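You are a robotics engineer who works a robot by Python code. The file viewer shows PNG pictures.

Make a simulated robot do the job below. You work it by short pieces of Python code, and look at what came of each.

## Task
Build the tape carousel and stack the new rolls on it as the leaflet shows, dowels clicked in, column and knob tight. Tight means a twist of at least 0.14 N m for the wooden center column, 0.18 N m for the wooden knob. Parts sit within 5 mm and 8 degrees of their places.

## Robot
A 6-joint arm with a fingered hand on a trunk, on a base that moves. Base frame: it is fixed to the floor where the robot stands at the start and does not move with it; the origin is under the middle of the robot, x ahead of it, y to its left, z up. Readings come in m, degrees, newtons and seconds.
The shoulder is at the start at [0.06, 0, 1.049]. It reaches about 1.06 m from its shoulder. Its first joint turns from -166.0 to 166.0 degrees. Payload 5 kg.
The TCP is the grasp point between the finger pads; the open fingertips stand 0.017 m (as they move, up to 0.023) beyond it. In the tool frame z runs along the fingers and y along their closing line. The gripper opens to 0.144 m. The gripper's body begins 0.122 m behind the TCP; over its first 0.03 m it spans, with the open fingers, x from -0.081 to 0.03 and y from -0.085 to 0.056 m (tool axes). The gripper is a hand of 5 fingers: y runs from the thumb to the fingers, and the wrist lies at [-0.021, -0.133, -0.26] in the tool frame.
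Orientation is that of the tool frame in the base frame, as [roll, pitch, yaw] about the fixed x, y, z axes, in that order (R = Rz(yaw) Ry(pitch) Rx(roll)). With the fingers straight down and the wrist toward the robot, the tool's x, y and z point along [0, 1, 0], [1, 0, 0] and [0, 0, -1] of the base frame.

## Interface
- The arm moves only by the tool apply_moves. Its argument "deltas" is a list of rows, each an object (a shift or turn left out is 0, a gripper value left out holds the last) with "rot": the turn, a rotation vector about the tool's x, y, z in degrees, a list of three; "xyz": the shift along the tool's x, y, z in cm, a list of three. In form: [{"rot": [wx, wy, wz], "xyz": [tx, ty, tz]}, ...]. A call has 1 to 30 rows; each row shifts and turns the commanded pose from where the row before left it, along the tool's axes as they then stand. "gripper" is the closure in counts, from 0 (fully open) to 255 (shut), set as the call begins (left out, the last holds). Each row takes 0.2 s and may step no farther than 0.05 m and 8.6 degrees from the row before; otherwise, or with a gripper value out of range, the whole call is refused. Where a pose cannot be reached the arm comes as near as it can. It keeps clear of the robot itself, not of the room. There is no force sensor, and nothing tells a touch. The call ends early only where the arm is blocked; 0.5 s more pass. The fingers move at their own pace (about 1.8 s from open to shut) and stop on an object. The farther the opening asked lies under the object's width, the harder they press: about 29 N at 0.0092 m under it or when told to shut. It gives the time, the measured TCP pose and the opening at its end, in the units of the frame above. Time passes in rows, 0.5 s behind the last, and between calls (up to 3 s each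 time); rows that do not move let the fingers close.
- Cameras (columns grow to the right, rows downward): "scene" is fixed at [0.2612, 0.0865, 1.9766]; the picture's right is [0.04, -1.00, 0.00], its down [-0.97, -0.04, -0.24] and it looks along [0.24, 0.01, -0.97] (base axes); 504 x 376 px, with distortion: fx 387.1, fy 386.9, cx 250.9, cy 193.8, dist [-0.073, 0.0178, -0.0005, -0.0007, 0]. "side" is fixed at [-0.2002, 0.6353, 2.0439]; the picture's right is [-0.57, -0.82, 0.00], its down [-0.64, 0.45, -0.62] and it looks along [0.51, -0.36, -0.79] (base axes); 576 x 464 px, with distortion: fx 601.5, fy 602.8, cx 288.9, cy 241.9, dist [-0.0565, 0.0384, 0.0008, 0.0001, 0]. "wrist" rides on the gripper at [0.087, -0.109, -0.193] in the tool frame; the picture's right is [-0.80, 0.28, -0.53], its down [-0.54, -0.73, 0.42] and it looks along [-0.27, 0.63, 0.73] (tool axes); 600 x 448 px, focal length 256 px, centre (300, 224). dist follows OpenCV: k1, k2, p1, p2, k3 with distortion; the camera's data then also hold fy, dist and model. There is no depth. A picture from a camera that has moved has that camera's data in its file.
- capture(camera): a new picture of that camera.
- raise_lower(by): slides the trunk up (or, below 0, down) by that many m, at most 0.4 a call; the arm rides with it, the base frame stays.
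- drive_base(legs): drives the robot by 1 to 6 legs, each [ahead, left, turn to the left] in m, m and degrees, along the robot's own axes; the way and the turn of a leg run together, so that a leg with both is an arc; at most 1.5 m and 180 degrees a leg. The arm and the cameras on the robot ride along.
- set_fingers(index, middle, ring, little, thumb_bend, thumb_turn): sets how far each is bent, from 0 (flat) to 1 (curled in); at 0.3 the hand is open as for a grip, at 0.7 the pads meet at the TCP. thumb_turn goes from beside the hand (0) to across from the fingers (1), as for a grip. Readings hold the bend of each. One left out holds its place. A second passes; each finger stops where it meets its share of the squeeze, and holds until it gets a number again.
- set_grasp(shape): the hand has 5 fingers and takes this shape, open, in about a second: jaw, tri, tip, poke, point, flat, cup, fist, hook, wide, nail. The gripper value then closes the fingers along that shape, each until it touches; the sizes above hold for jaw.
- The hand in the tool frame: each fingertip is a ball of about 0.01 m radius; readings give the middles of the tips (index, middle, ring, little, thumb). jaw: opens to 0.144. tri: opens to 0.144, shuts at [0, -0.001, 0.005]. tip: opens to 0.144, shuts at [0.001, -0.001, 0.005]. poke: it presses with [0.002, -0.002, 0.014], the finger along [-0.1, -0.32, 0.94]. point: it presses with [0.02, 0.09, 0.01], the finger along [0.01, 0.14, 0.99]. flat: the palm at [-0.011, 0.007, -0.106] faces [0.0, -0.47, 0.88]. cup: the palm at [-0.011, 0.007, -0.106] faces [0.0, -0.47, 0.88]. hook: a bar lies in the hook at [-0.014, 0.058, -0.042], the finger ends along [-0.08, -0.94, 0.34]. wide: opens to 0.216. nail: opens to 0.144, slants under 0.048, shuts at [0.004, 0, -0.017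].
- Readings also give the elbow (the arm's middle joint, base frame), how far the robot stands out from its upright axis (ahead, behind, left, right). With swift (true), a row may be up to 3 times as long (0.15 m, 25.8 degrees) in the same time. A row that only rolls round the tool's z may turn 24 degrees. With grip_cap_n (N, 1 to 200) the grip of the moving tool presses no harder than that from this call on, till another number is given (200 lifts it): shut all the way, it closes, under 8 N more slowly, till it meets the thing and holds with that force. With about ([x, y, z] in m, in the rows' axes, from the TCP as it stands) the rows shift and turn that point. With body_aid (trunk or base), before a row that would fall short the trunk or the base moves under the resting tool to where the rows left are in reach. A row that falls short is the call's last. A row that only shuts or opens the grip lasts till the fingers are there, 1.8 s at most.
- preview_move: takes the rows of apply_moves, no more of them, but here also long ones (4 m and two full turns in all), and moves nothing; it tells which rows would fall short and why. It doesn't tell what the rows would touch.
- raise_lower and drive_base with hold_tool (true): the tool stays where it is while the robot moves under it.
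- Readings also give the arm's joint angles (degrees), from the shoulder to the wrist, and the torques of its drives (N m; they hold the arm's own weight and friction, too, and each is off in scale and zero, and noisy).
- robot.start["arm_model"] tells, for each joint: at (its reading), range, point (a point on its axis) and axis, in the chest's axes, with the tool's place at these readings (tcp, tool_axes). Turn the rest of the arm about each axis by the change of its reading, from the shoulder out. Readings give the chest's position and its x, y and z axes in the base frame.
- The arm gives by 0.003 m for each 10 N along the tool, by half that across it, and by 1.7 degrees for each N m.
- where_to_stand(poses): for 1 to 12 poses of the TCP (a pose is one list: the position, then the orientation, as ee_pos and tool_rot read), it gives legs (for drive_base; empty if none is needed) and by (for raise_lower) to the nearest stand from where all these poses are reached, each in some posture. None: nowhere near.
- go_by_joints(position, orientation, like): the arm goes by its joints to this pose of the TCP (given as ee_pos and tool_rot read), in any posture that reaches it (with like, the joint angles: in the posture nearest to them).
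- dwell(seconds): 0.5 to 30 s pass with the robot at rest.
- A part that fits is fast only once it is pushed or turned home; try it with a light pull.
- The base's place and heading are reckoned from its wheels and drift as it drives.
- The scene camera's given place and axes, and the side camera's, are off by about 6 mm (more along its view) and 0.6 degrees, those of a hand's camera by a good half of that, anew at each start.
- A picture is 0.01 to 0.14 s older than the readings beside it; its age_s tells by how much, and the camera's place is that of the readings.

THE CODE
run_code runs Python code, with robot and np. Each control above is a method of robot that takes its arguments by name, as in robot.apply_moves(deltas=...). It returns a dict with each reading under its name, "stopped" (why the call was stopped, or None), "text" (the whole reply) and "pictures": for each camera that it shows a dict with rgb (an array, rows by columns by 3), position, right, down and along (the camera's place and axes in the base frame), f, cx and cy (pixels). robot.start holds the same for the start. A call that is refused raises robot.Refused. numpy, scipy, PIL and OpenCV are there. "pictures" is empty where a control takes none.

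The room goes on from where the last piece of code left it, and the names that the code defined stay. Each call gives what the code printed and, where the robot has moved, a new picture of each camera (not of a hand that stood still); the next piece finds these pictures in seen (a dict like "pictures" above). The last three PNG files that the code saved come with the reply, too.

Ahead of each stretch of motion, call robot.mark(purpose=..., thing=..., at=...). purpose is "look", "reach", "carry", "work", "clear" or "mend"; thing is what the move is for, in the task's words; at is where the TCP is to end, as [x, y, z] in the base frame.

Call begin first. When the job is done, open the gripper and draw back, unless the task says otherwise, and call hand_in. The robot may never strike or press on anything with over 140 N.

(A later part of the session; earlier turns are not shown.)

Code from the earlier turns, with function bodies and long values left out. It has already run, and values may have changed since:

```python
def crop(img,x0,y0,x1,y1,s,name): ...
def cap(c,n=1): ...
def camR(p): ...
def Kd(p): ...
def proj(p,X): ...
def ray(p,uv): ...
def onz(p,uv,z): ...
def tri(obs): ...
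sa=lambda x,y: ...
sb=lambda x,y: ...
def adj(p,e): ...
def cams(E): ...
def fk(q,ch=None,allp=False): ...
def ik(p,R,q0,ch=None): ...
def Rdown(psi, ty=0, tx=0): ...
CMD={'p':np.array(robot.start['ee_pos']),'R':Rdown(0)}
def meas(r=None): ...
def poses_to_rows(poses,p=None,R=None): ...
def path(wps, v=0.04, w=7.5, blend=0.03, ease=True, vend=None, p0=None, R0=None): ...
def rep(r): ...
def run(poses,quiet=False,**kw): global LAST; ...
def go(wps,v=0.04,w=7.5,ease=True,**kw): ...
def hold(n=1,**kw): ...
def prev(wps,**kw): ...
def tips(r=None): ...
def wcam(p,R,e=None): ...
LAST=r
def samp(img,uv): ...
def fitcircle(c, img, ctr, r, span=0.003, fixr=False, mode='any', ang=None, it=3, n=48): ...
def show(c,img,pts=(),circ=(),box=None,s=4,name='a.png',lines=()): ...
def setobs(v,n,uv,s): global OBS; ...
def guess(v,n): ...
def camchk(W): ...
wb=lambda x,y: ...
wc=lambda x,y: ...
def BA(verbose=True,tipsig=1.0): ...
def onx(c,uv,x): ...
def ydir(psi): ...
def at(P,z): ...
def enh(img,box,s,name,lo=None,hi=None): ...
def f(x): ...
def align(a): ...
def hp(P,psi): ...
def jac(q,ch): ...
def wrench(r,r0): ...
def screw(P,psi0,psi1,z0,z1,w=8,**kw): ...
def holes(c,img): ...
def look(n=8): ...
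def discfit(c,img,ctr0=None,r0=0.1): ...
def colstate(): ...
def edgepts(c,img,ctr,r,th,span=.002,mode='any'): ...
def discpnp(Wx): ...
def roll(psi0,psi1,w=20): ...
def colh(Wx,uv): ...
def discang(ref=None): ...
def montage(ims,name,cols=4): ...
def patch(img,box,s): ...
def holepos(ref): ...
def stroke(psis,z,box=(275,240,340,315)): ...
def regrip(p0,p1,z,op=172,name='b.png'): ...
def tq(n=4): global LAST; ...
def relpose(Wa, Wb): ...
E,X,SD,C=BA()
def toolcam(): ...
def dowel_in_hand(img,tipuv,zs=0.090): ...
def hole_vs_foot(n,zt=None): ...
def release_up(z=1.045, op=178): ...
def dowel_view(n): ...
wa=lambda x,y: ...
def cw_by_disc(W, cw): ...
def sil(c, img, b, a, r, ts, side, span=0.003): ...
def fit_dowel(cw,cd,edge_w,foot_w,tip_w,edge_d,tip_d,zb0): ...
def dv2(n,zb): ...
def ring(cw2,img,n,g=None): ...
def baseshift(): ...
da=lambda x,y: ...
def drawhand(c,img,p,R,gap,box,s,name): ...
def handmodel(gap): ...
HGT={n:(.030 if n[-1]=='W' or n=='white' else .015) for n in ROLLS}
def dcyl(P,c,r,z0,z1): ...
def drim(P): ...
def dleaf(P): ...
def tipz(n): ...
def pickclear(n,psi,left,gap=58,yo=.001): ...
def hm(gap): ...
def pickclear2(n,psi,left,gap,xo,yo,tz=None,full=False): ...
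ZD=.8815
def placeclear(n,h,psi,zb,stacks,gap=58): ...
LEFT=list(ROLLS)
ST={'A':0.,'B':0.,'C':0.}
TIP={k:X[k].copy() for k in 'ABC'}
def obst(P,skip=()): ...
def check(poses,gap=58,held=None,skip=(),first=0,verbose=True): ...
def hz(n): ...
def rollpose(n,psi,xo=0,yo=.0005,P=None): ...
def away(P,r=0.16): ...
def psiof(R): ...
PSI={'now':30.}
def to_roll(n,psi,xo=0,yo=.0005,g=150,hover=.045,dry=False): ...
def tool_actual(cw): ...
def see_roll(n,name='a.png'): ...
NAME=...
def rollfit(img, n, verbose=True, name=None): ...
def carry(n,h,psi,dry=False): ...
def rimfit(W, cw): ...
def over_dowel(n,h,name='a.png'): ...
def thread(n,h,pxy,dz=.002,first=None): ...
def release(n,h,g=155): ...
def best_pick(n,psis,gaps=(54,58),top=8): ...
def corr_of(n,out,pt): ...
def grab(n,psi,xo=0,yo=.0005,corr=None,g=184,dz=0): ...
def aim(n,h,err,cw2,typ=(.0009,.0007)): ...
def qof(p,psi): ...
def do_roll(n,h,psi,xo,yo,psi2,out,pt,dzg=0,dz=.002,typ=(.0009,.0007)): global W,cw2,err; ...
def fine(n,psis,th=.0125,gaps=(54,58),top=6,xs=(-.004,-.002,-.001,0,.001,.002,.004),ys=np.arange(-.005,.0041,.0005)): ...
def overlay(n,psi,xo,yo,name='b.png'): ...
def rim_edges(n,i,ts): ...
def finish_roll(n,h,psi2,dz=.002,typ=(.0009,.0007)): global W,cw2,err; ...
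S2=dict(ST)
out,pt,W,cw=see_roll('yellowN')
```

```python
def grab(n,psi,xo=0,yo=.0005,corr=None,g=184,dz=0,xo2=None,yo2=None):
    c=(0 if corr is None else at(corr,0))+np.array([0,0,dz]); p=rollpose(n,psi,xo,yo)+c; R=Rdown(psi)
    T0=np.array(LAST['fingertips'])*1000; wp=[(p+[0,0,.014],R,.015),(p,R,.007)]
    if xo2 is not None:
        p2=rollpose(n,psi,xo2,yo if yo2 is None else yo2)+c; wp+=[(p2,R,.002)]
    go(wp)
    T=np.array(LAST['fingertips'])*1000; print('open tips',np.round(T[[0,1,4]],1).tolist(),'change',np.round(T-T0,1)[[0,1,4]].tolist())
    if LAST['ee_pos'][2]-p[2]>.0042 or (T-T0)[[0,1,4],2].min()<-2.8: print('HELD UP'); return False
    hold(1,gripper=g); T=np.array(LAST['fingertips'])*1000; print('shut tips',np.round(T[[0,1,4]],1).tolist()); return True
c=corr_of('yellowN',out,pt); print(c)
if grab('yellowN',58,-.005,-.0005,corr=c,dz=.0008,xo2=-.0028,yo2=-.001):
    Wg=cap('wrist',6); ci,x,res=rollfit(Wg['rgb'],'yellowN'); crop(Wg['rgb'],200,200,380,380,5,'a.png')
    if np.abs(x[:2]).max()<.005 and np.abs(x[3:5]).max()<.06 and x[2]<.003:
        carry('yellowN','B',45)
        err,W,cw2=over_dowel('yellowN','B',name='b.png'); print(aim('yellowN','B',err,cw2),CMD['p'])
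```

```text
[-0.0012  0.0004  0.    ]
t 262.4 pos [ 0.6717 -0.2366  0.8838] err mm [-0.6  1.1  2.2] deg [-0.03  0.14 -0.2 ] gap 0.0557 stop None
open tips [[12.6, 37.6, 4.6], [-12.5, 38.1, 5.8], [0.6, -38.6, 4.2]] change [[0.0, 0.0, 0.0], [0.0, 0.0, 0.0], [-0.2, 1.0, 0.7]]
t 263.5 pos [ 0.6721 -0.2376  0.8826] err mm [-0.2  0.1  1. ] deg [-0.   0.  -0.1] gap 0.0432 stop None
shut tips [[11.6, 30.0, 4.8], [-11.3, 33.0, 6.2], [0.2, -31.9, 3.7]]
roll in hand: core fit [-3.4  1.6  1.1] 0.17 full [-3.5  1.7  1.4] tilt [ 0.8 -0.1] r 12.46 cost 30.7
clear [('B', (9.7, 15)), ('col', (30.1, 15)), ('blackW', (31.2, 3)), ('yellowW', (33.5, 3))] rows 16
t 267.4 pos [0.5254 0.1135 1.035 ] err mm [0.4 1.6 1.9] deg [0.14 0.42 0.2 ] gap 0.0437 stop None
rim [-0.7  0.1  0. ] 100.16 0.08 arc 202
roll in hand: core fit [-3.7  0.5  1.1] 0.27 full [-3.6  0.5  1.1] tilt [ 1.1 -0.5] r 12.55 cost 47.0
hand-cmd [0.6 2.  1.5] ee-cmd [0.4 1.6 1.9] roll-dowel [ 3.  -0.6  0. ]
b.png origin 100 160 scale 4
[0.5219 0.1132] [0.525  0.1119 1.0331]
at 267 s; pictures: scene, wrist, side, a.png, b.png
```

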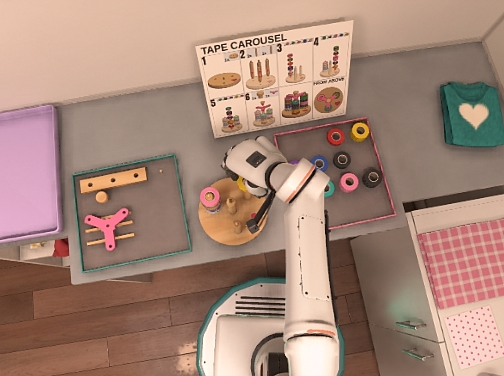

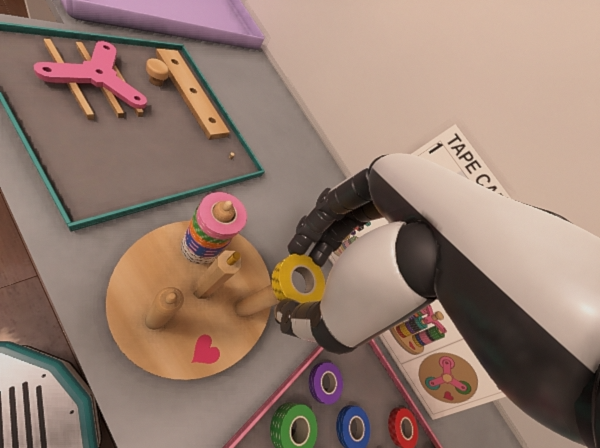

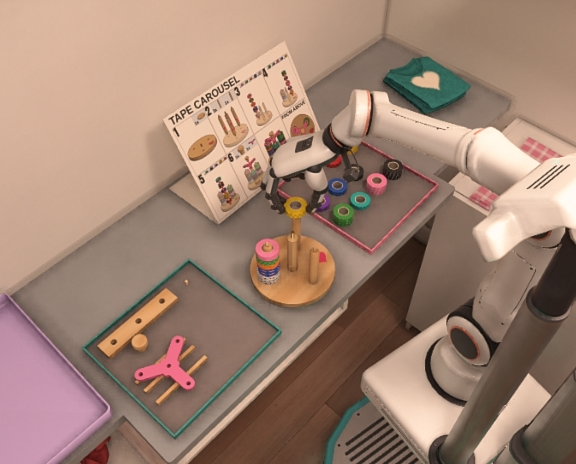

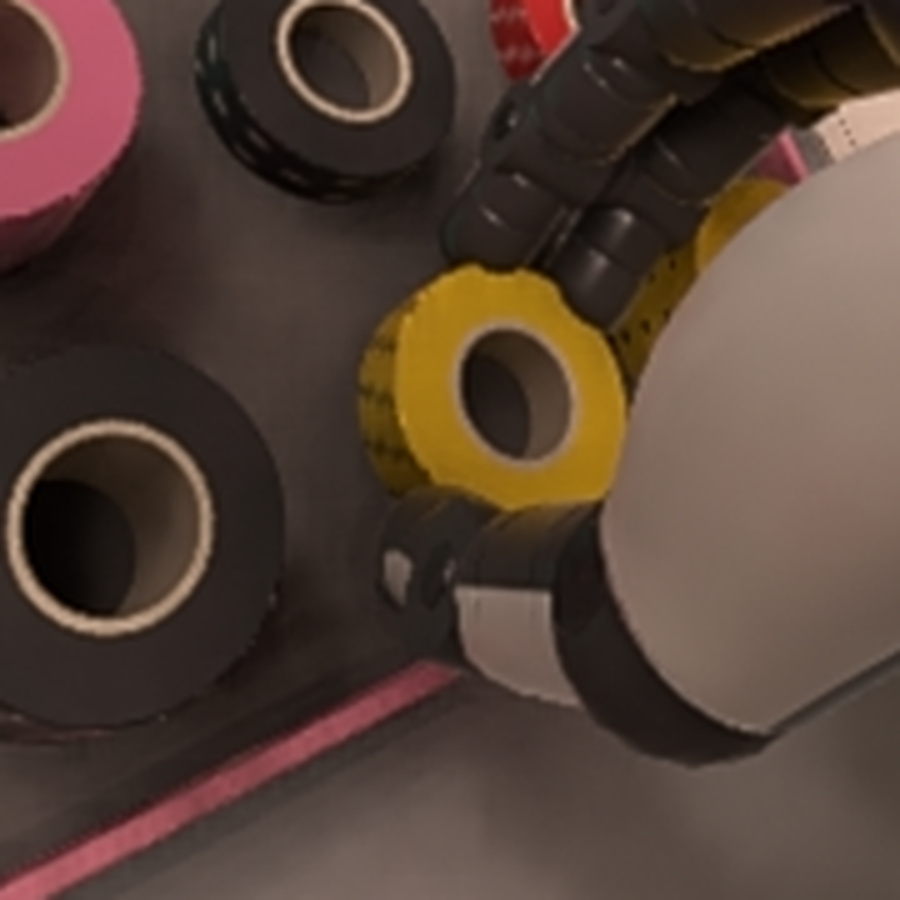

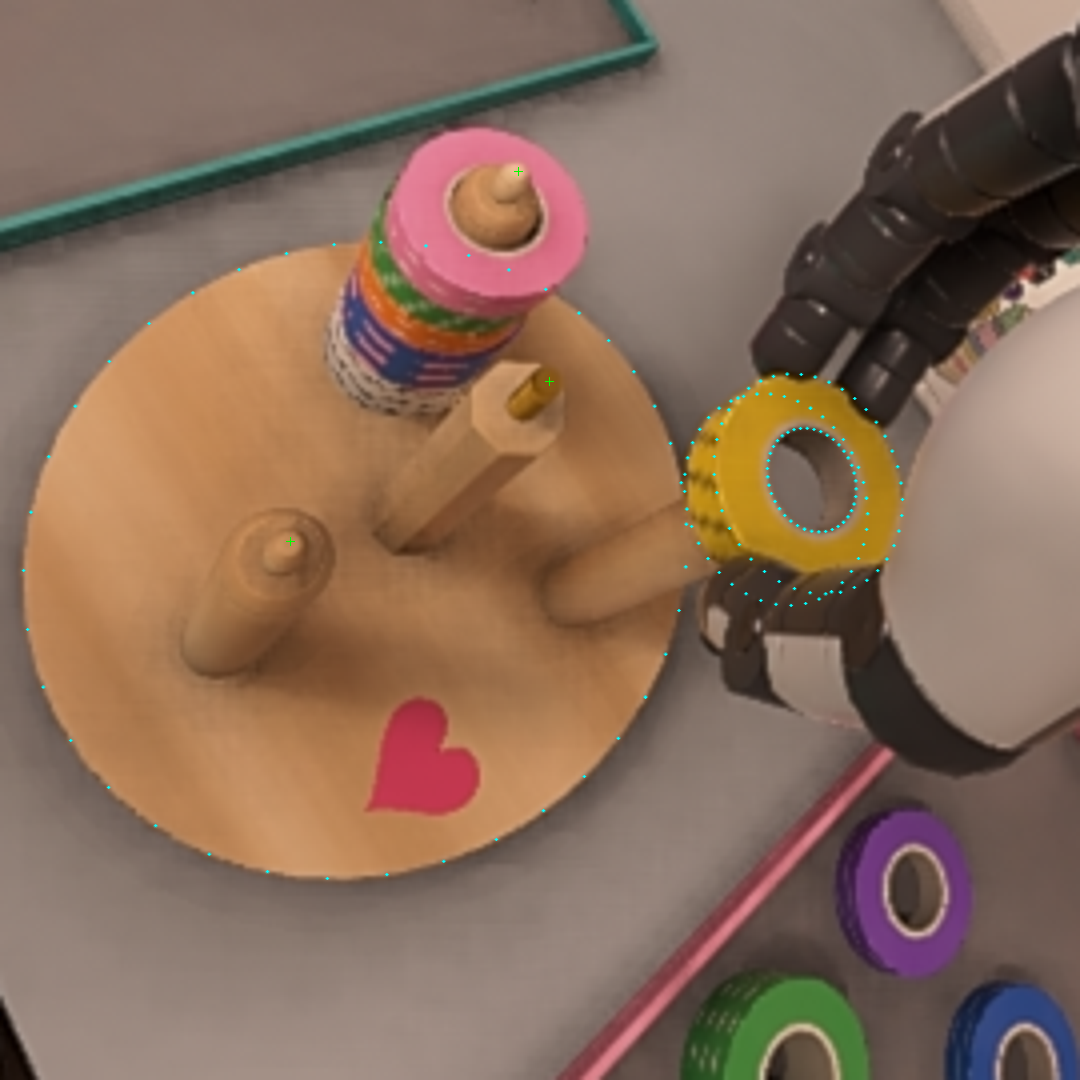

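```python
r0=thread('yellowN','B',[0.5220,0.1130],dz=.008)
W=cap('wrist',6); crop(W['rgb'],130,160,400,430,4,'a.png')
best_pick('blueN',range(20,80,6),gaps=(58,),top=10)
```

```text
t 270.9 pos [0.521  0.1132 0.9063] err mm [-1.   0.2  0.7] deg [ 0.14 -0.14  0.2 ] gap 0.0429 stop None
tips [[11.6, 30.0, 4.8], [-11.700000000000001, 32.7, 5.4], [0.2, -32.0, 3.3]] before [[11.6, 30.0, 4.8], [-12.6, 32.0, 5.8], [0.2, -32.0, 3.3]]
(np.float64(5.7), 50, 58, 0, 0.0005, np.float64(9.8), 'purple', np.float64(4.7))
(np.float64(5.7), 44, 58, 0, 0.0005, np.float64(6.1), 'teal', np.float64(4.7))
(np.float64(5.2), 56, 58, 0, 0.0005, np.float64(5.2), 'purple', np.float64(4.7))
(np.float64(4.6), 38, 58, 0.004, 0, np.float64(5.5), 'teal', np.float64(4.2))
(np.float64(4.0), 62, 58, 0.004, 0.0005, np.float64(4.6), 'purple', np.float64(3.7))
(np.float64(2.3), 32, 58, 0.004, -0.002, np.float64(2.9), 'teal', np.float64(2.7))
(np.float64(0.8), 68, 58, 0.004, 0.003, np.float64(1.4), 'purple', np.float64(1.2))
(np.float64(-0.6), 26, 58, 0.004, -0.002, np.float64(0.0), 'teal', np.float64(2.7))
(np.float64(-2.5), 74, 58, 0.004, 0.003, np.float64(-1.9), 'purple', np.float64(1.2))
(np.float64(-2.5), 20, 58, 0.004, -0.002, np.float64(-1.9), 'teal', np.float64(2.7))
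at 271 s; pictures: scene, wrist, side, a.png
```

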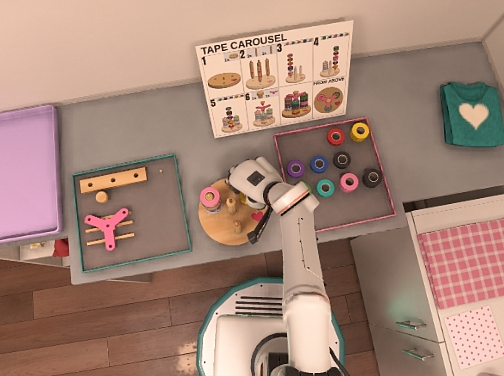

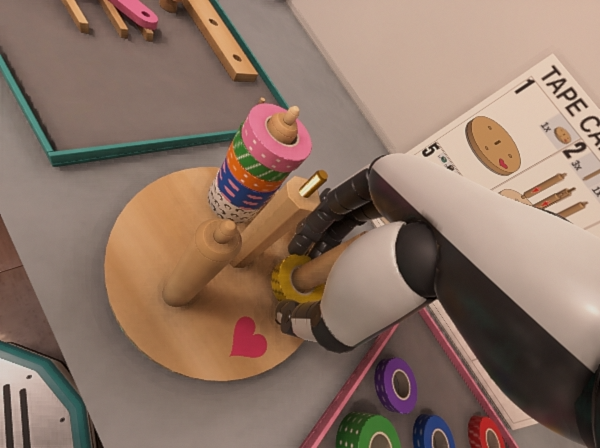

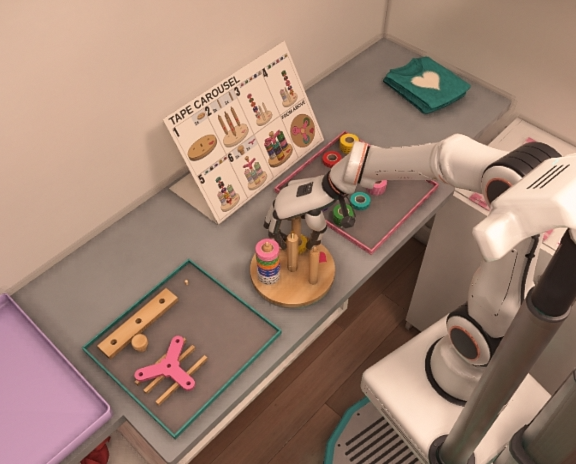

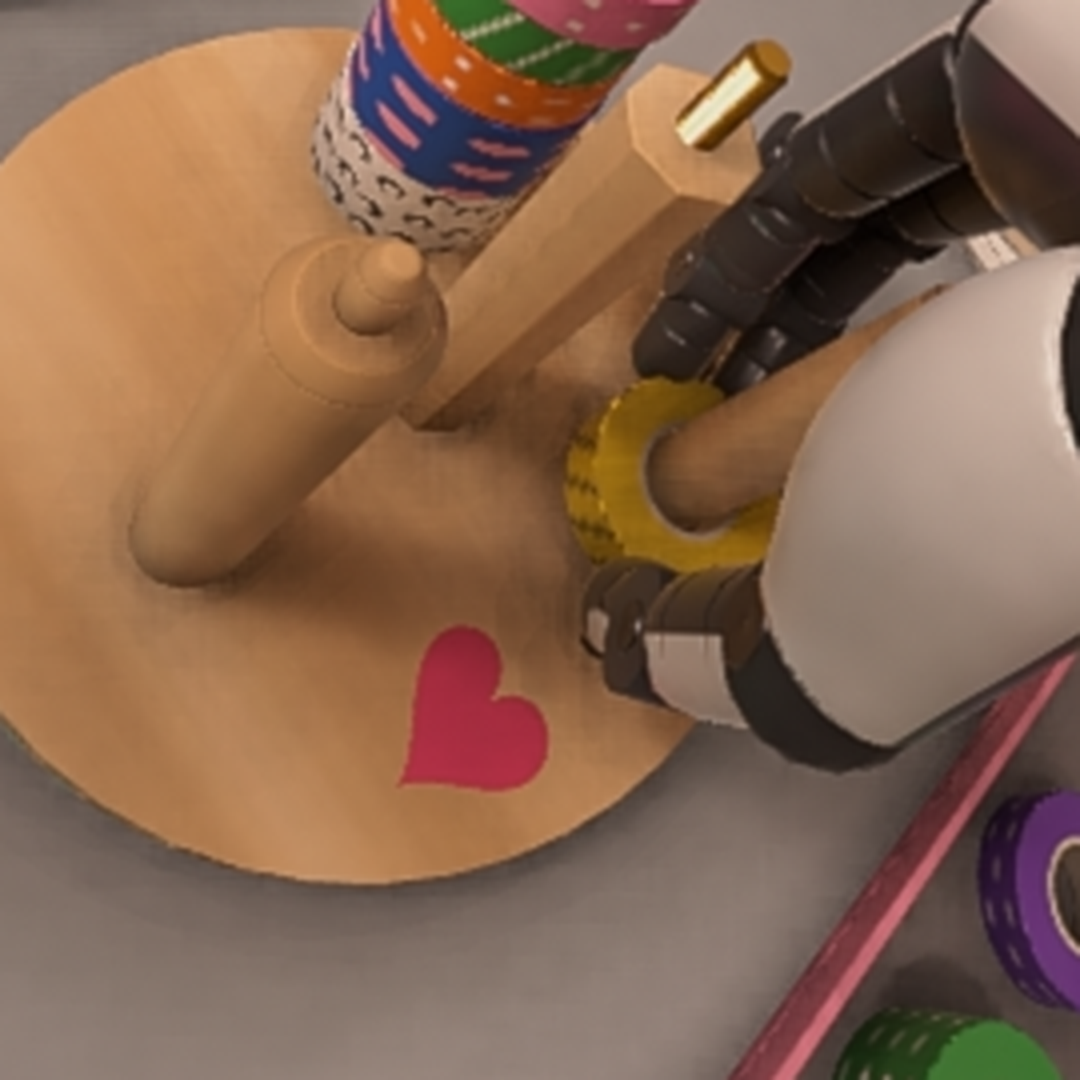

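```python
def carry(n,h,psi,dry=False,b=(0,.0005)):
    if n in LEFT: LEFT.remove(n)
    p0=CMD['p']; ps0=PSI['now']; pe=at(TIP[h]-[.0005,.0008,0],1.016+hz(n))-Rdown(psi)@[b[0],b[1],0]; m=away(p0,.15)
    f=np.clip(np.linalg.norm(m-p0[:2])/(np.linalg.norm(m-p0[:2])+np.linalg.norm(pe[:2]-m)),.4,.7)
    wp=[(at(p0,.912+hz(n)),Rdown(ps0),.025),(at(m,1.032+hz(n)),Rdown(ps0+(psi-ps0)*f)),(pe+[0,0,.014],Rdown(psi),.035),(pe,Rdown(psi),.015)]
    ps=path(wp,w=8); cl=check(ps,gap=50,held=n,first=3)
    if dry: return
    assert cl>3
    robot.mark(purpose='carry',thing=NAME[n],at=at(pe,ZD+ST[h]+hz(n)).tolist()); run(ps); PSI['now']=psi
def finish_roll(n,h,psi2,dz=.002,typ=(.0005,.0008),go_down=True):
    global err,W,cw2
    Wg=cap('wrist',6); ci,x,res=rollfit(Wg['rgb'],n)
    if not(.040<LAST['finger_gap']<.048 and np.abs(x[:2]).max()<.005 and np.abs(x[3:5]).max()<.06 and x[2]-(hz(n)-HGT[n])<.002): print('CHECK GRIP'); crop(Wg['rgb'],200,200,380,380,5,'a.png'); return False
    carry(n,h,psi2,b=(x[0],x[1]-.0004))
    err,W,cw2=over_dowel(n,h,name='b.png'); a=aim(n,h,err,cw2,typ); print('aim',a,'shift',np.round((a-CMD['p'][:2])*1000,1))
    if np.linalg.norm(err)>.005 or not go_down: print('CHECK AIM'); return False
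    thread(n,h,a,dz=dz)
    W=cap('wrist',6); crop(W['rgb'],130,160,400,430,4,'a.png'); return True
def do_roll(n,h,psi,xo,yo,psi2,dzg=0,dz=.002,xo2=None,**kw):
    c=corr_of(n,out,pt); print('corr',np.round(c*1000,1)); assert np.linalg.norm(c)<.004
    if not grab(n,psi,xo,yo,corr=c,dz=dzg,xo2=xo2): return False
    return finish_roll(n,h,psi2,dz=dz,**kw)
release('yellowN','B',152)
to_roll('blueN',50,0,.0005,hover=.045)
out,pt,W,cw=see_roll('blueN')
```

```text
t 272.4 pos [0.521  0.1132 0.9063] err mm [-1.   0.2  0.7] deg [ 0.14 -0.14  0.2 ] gap 0.0574 stop None
clear [('B', (4.1, 0)), ('disc', (12.3, 0)), ('col', (27.1, 0)), ('table', (29.1, 0))] rows 13
t 276.0 pos [ 0.6355 -0.098   0.9267] err mm [1.1 1.3 0.9] deg [ 0.15 -0.13 -0.2 ] gap 0.0588 stop None
seen {'yellowW': [0.1, 1.2], 'purple': [-0.4, 1.8], 'blueN': [-0.5, 1.6], 'greenW': [-0.6, 1.9], 'teal': [-0.5, 1.6], 'pinkW': [-0.3, 2.9]} hand-cmd [0.3 2.4 1. ]
a.png origin 170 200 scale 5
at 276 s; pictures: scene, wrist, side, a.png
```

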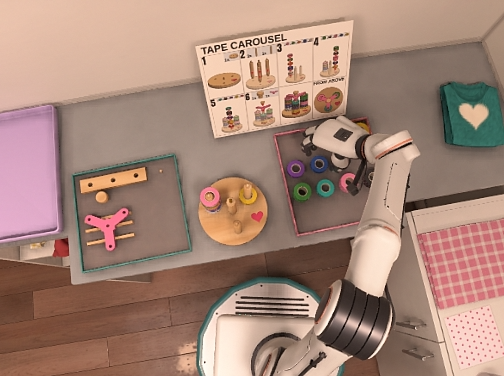

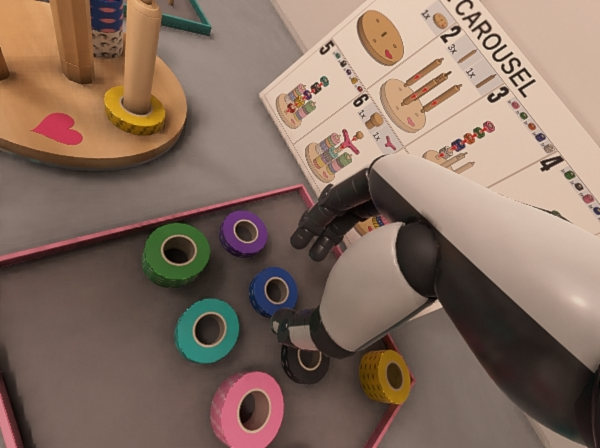

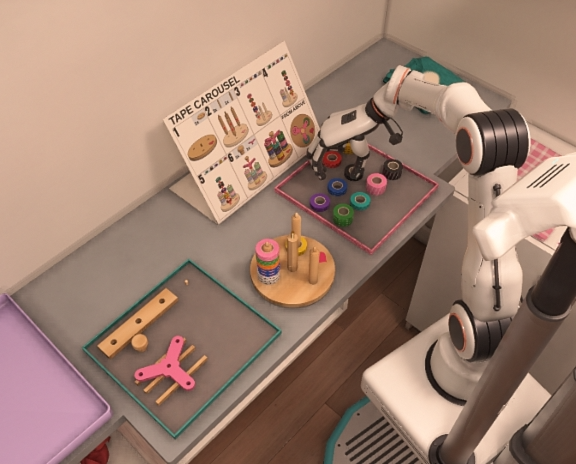

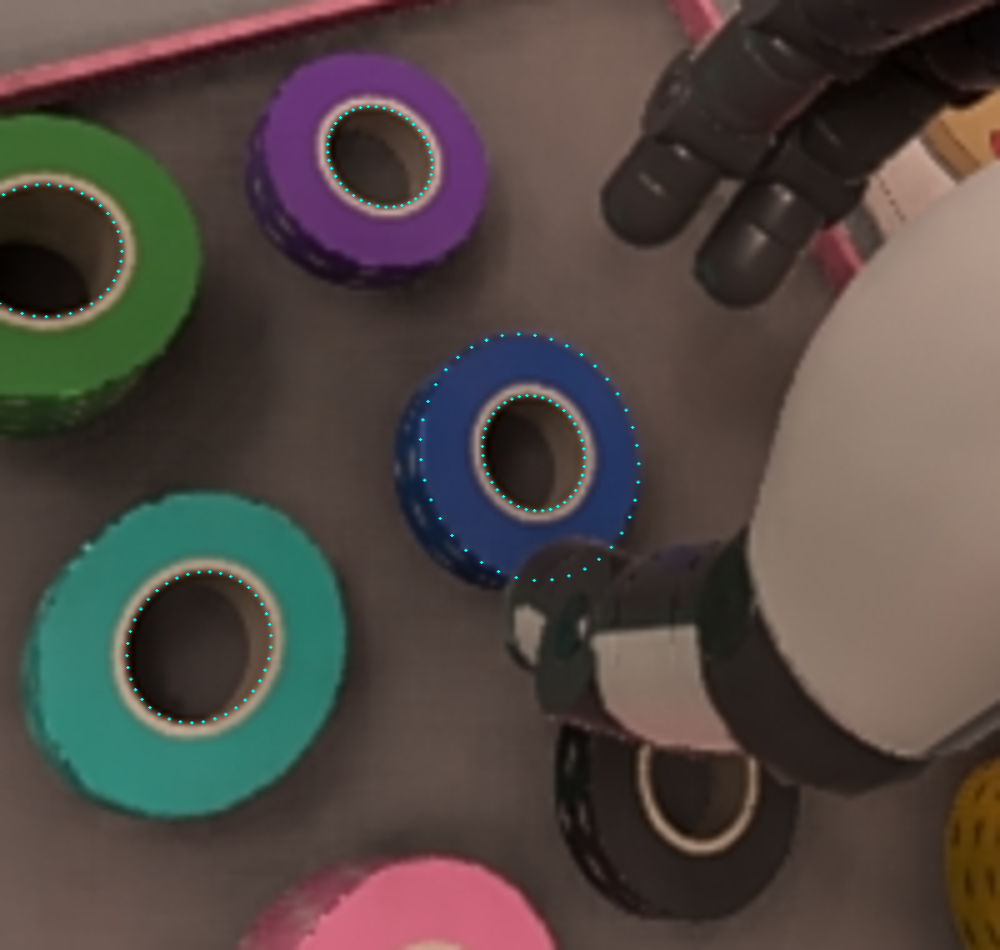

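```python
X['pinkW']=X['pinkW']+(out['pinkW']-X['pinkW'])-(out['teal']-X['teal'])
print(do_roll('blueN','B',50,0,.0005,45,dzg=.0003,dz=.0015))
best_pick('pinkW',range(20,90,6),gaps=(58,),top=10)
```

```text
corr [-0.2 -0.1  0. ]
t 277.5 pos [ 0.6359 -0.0991  0.8829] err mm [1.7 0.3 1.8] deg [ 0.28  0.02 -0.1 ] gap 0.0589 stop None
open tips [[11.9, 39.9, 5.5], [-12.1, 40.4, 6.0], [-0.3, -41.0, 4.5]] change [[0.0, 0.0, 0.0], [0.0, 0.0, 0.0], [0.0, 0.0, 0.0]]
t 278.2 pos [ 0.6356 -0.0992  0.8832] err mm [1.4 0.2 2.1] deg [ 0.21  0.09 -0.1 ] gap 0.0449 stop None
shut tips [[12.6, 31.9, 6.6], [-11.6, 31.3, 5.6], [-0.5, -36.6, 5.1]]
roll in hand: core fit [0.8 0.1 1.1] 0.26 full [ 1.3 -0.5 -0. ] tilt [ 0.5 -1. ] r 12.48 cost 38.2
clear [('B', (8.2, 11)), ('col', (30.8, 11)), ('purple', (46.3, 3)), ('greenW', (48.4, 3))] rows 12
t 281.8 pos [0.5273 0.1114 1.0335] err mm [0.9 0.2 1.4] deg [ 0.14 -0.14  0.1 ] gap 0.042 stop None
rim [-0.1  1.5  0. ] 100.43 0.08 arc 204
roll in hand: core fit [ 0.4 -0.2  1.1] 0.43 full [0.5 0.4 1.5] tilt [0.3 0. ] r 12.69 cost 33.5
hand-cmd [0.8 1.  1. ] ee-cmd [0.9 0.2 1.4] roll-dowel [1.8 0.6 0. ]
b.png origin 100 160 scale 4
aim [0.5248 0.1107] shift [-1.6 -0.5]
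t 284.2 pos [0.5249 0.1124 0.9132] err mm [ 0.1  1.7 -0.9] deg [ 0.14 -0.14  0.1 ] gap 0.0428 stop None
tips [[11.799999999999999, 31.0, 6.6], [-11.6, 31.2, 6.1000000000000005], [0.5, -34.0, 3.6]] before [[12.6, 31.2, 4.8], [-11.799999999999999, 31.6, 5.6], [0.4, -33.300000000000004, 4.6]]
True
(np.float64(5.7), 56, 58, 0, 0.0005, np.float64(6.7), 'teal', np.float64(4.7))
(np.float64(5.2), 50, 58, -0.002, 0, np.float64(6.3), 'blackN', np.float64(4.5))
(np.float64(4.8), 62, 58, 0.002, 0.0005, np.float64(5.2), 'teal', np.float64(4.1))
(np.float64(4.6), 44, 58, -0.004, 0, np.float64(5.2), 'blackN', np.float64(4.2))
(np.float64(3.3), 20, 58, 0, 0.003, np.float64(3.5), 'blackN', np.float64(2.3))
(np.float64(3.2), 38, 58, -0.004, 0.001, np.float64(3.8), 'blackN', np.float64(3.2))
(np.float64(2.8), 26, 58, 0, 0.003, np.float64(2.8), 'blackN', np.float64(2.3))
(np.float64(2.7), 68, 58, 0.002, 0.002, np.float64(3.0), 'teal', np.float64(2.7))
(np.float64(2.7), 32, 58, 0, 0.003, np.float64(2.7), 'blackN', np.float64(2.3))
(np.float64(0.5), 74, 58, 0, 0.003, np.float64(0.5), 'teal', np.float64(2.3))
at 284 s; pictures: scene, wrist, side, b.png, a.png
```

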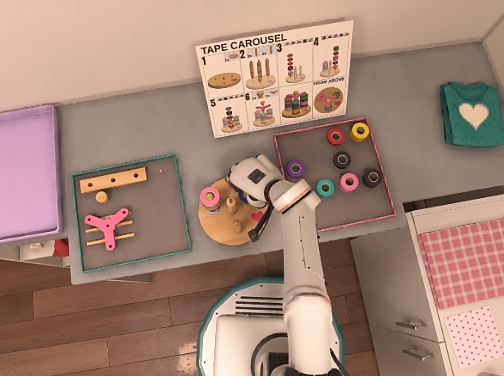

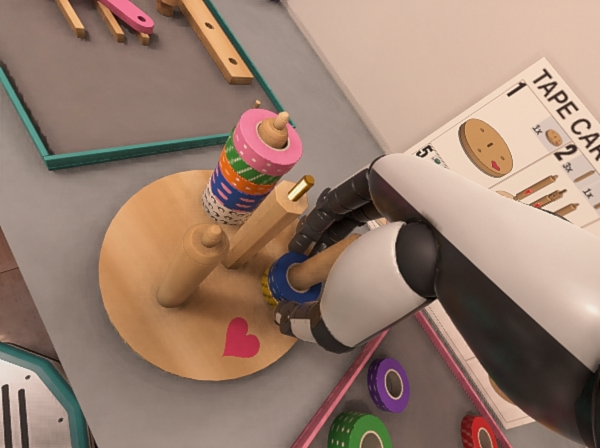

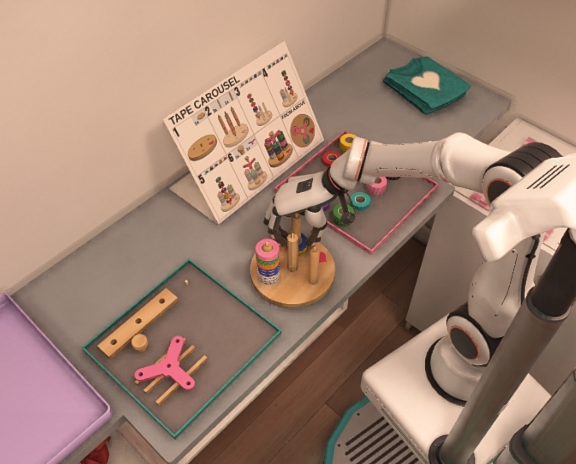

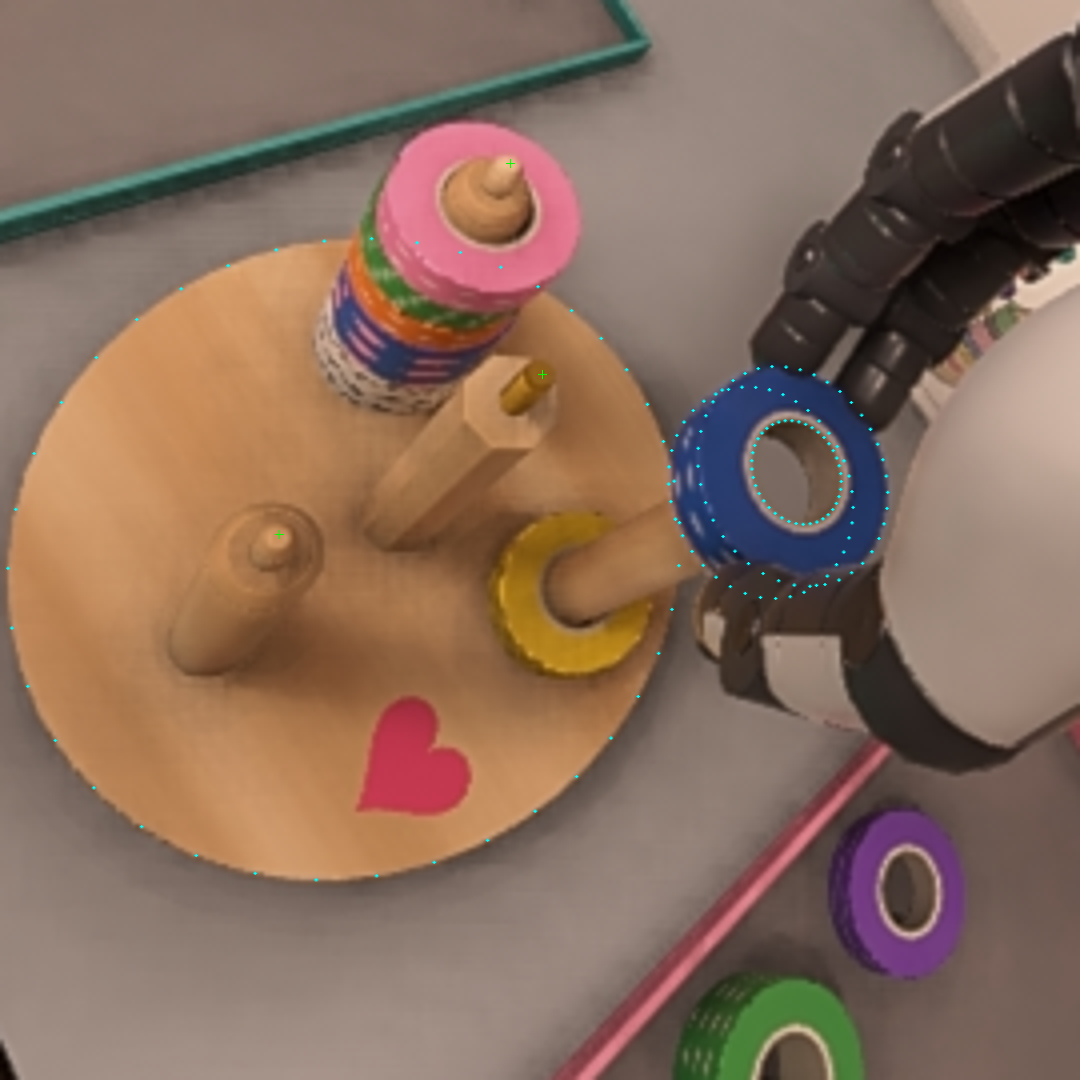

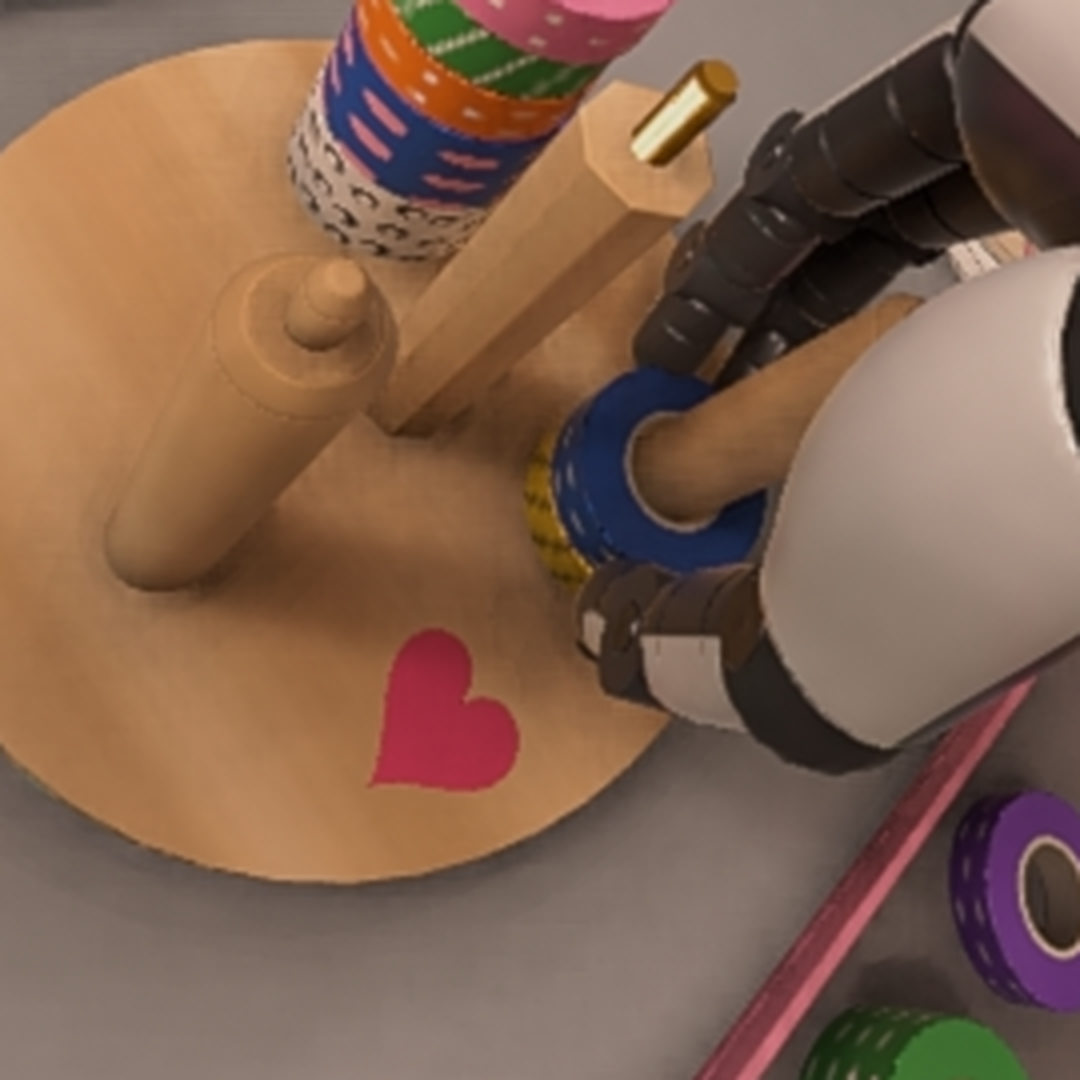

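```python
release('blueN','B',152)
to_roll('pinkW',55,0,.0005,hover=.045)
out,pt,W,cw=see_roll('pinkW',name='c.png')
if 'pinkW' in out: print(do_roll('pinkW','B',55,0,.0005,45,dzg=0,dz=.0015))
best_pick('blackN',range(20,100,6),gaps=(58,),top=14)
```

```text
t 285.9 pos [0.5249 0.1123 0.9135] err mm [ 0.1  1.6 -0.6] deg [ 0.14 -0.14  0.1 ] gap 0.0566 stop None
clear [('B', (12.4, 0)), ('disc', (20.8, 0)), ('pinkW', (29.4, 13)), ('col', (33.7, 0))] rows 14
t 290.1 pos [ 0.5794 -0.1854  0.9389] err mm [1.3 0.5 2.6] deg [ 0.2   0.11 -0.  ] gap 0.0572 stop None
seen {'purple': [1.5, 1.2], 'blackN': [1.5, 0.6], 'greenW': [1.1, 1.2], 'teal': [1.1, 0.9], 'pinkW': [1.2, 0.9], 'blackW': [1.1, 0.4]} hand-cmd [2.3 0.6 1.9]
c.png origin 170 200 scale 5
corr [-0.4  0.6  0. ]
t 291.5 pos [ 0.579  -0.1858  0.893 ] err mm [ 1.4 -0.4  1.7] deg [ 0.25  0.19 -0.  ] gap 0.0572 stop None
open tips [[13.2, 39.4, 5.7], [-12.2, 39.0, 5.6], [-0.4, -40.3, 3.2]] change [[0.0, 0.0, 0.0], [0.0, 0.0, 0.0], [0.0, 0.0, 0.0]]
t 292.6 pos [ 0.5791 -0.1859  0.8931] err mm [ 1.5 -0.5  1.8] deg [ 0.2   0.11 -0.  ] gap 0.0444 stop None
shut tips [[11.5, 31.3, 4.6], [-13.3, 32.6, 4.9], [1.1, -33.8, 4.4]]
roll in hand: core fit [-0.5  1.  -3.4] 0.29 full [ 1.1 -0.5 -6.2] tilt [-0.1 -1.1] r 12.46 cost 39.1
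clear [('B', (8.4, 13)), ('col', (30.6, 13)), ('teal', (40.0, 3)), ('blackW', (48.0, 3))] rows 14
t 296.7 pos [0.5276 0.1118 1.0422] err mm [ 1.4  0.4 -0.4] deg [ 0.14 -0.14  0.1 ] gap 0.0429 stop None
rim [0.9 0.9 0. ] 100.55 0.08 arc 204
roll in hand: core fit [-0.5  0.5 -3.4] 0.39 full [ 0.3 -0.4 -4.6] tilt [-0.  -0.3] r 12.55 cost 37.6
hand-cmd [ 1.8  0.8 -0.6] ee-cmd [ 1.4  0.4 -0.4] roll-dowel [ 2.1 -0.3  0. ]
b.png origin 100 160 scale 4
aim [0.5249 0.1117] shift [-1.3  0.3]
t 299.4 pos [0.5259 0.1129 0.9396] err mm [1.  1.2 0. ] deg [ 0.14 -0.14  0.1 ] gap 0.0422 stop None
tips [[12.3, 30.599999999999998, 5.7], [-12.3, 32.5, 5.6], [0.1, -32.7, 4.0]] before [[12.9, 30.8, 6.4], [-12.3, 32.2, 5.0], [0.1, -32.7, 4.0]]
True
(np.float64(5.7), 98, 58, 0, 0.0005, np.float64(34.3), 'red', np.float64(4.7))
(np.float64(5.7), 92, 58, 0, 0.0005, np.float64(30.0), 'red', np.float64(4.7))
(np.float64(5.7), 86, 58, 0, 0.0005, np.float64(25.8), 'red', np.float64(4.7))
(np.float64(5.7), 80, 58, 0, 0.0005, np.float64(21.5), 'red', np.float64(4.7))
(np.float64(5.7), 74, 58, 0, 0.0005, np.float64(17.2), 'red', np.float64(4.7))
(np.float64(5.7), 68, 58, 0, 0.0005, np.float64(12.6), 'red', np.float64(4.7))
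(np.float64(5.7), 62, 58, 0, 0.0005, np.float64(8.0), 'red', np.float64(4.7))
(np.float64(5.1), 56, 58, -0.002, 0, np.float64(5.4), 'red', np.float64(4.5))
(np.float64(2.8), 50, 58, -0.004, 0.001, np.float64(3.4), 'red', np.float64(3.2))
(np.float64(0.1), 44, 58, -0.004, 0.003, np.float64(0.7), 'red', np.float64(1.2))
(np.float64(-2.2), 38, 58, -0.004, 0.003, np.float64(-1.6), 'red', np.float64(1.2))
(np.float64(-3.2), 20, 58, 0, 0.003, np.float64(-3.2), 'red', np.float64(2.3))
(np.float64(-3.7), 32, 58, -0.004, 0.003, np.float64(-3.1), 'red', np.float64(1.2))
(np.float64(-4.4), 26, 58, 0, 0.003, np.float64(-4.4), 'red', np.float64(2.3))
at 299 s; pictures: scene, wrist, side, c.png, b.png, a.png
```

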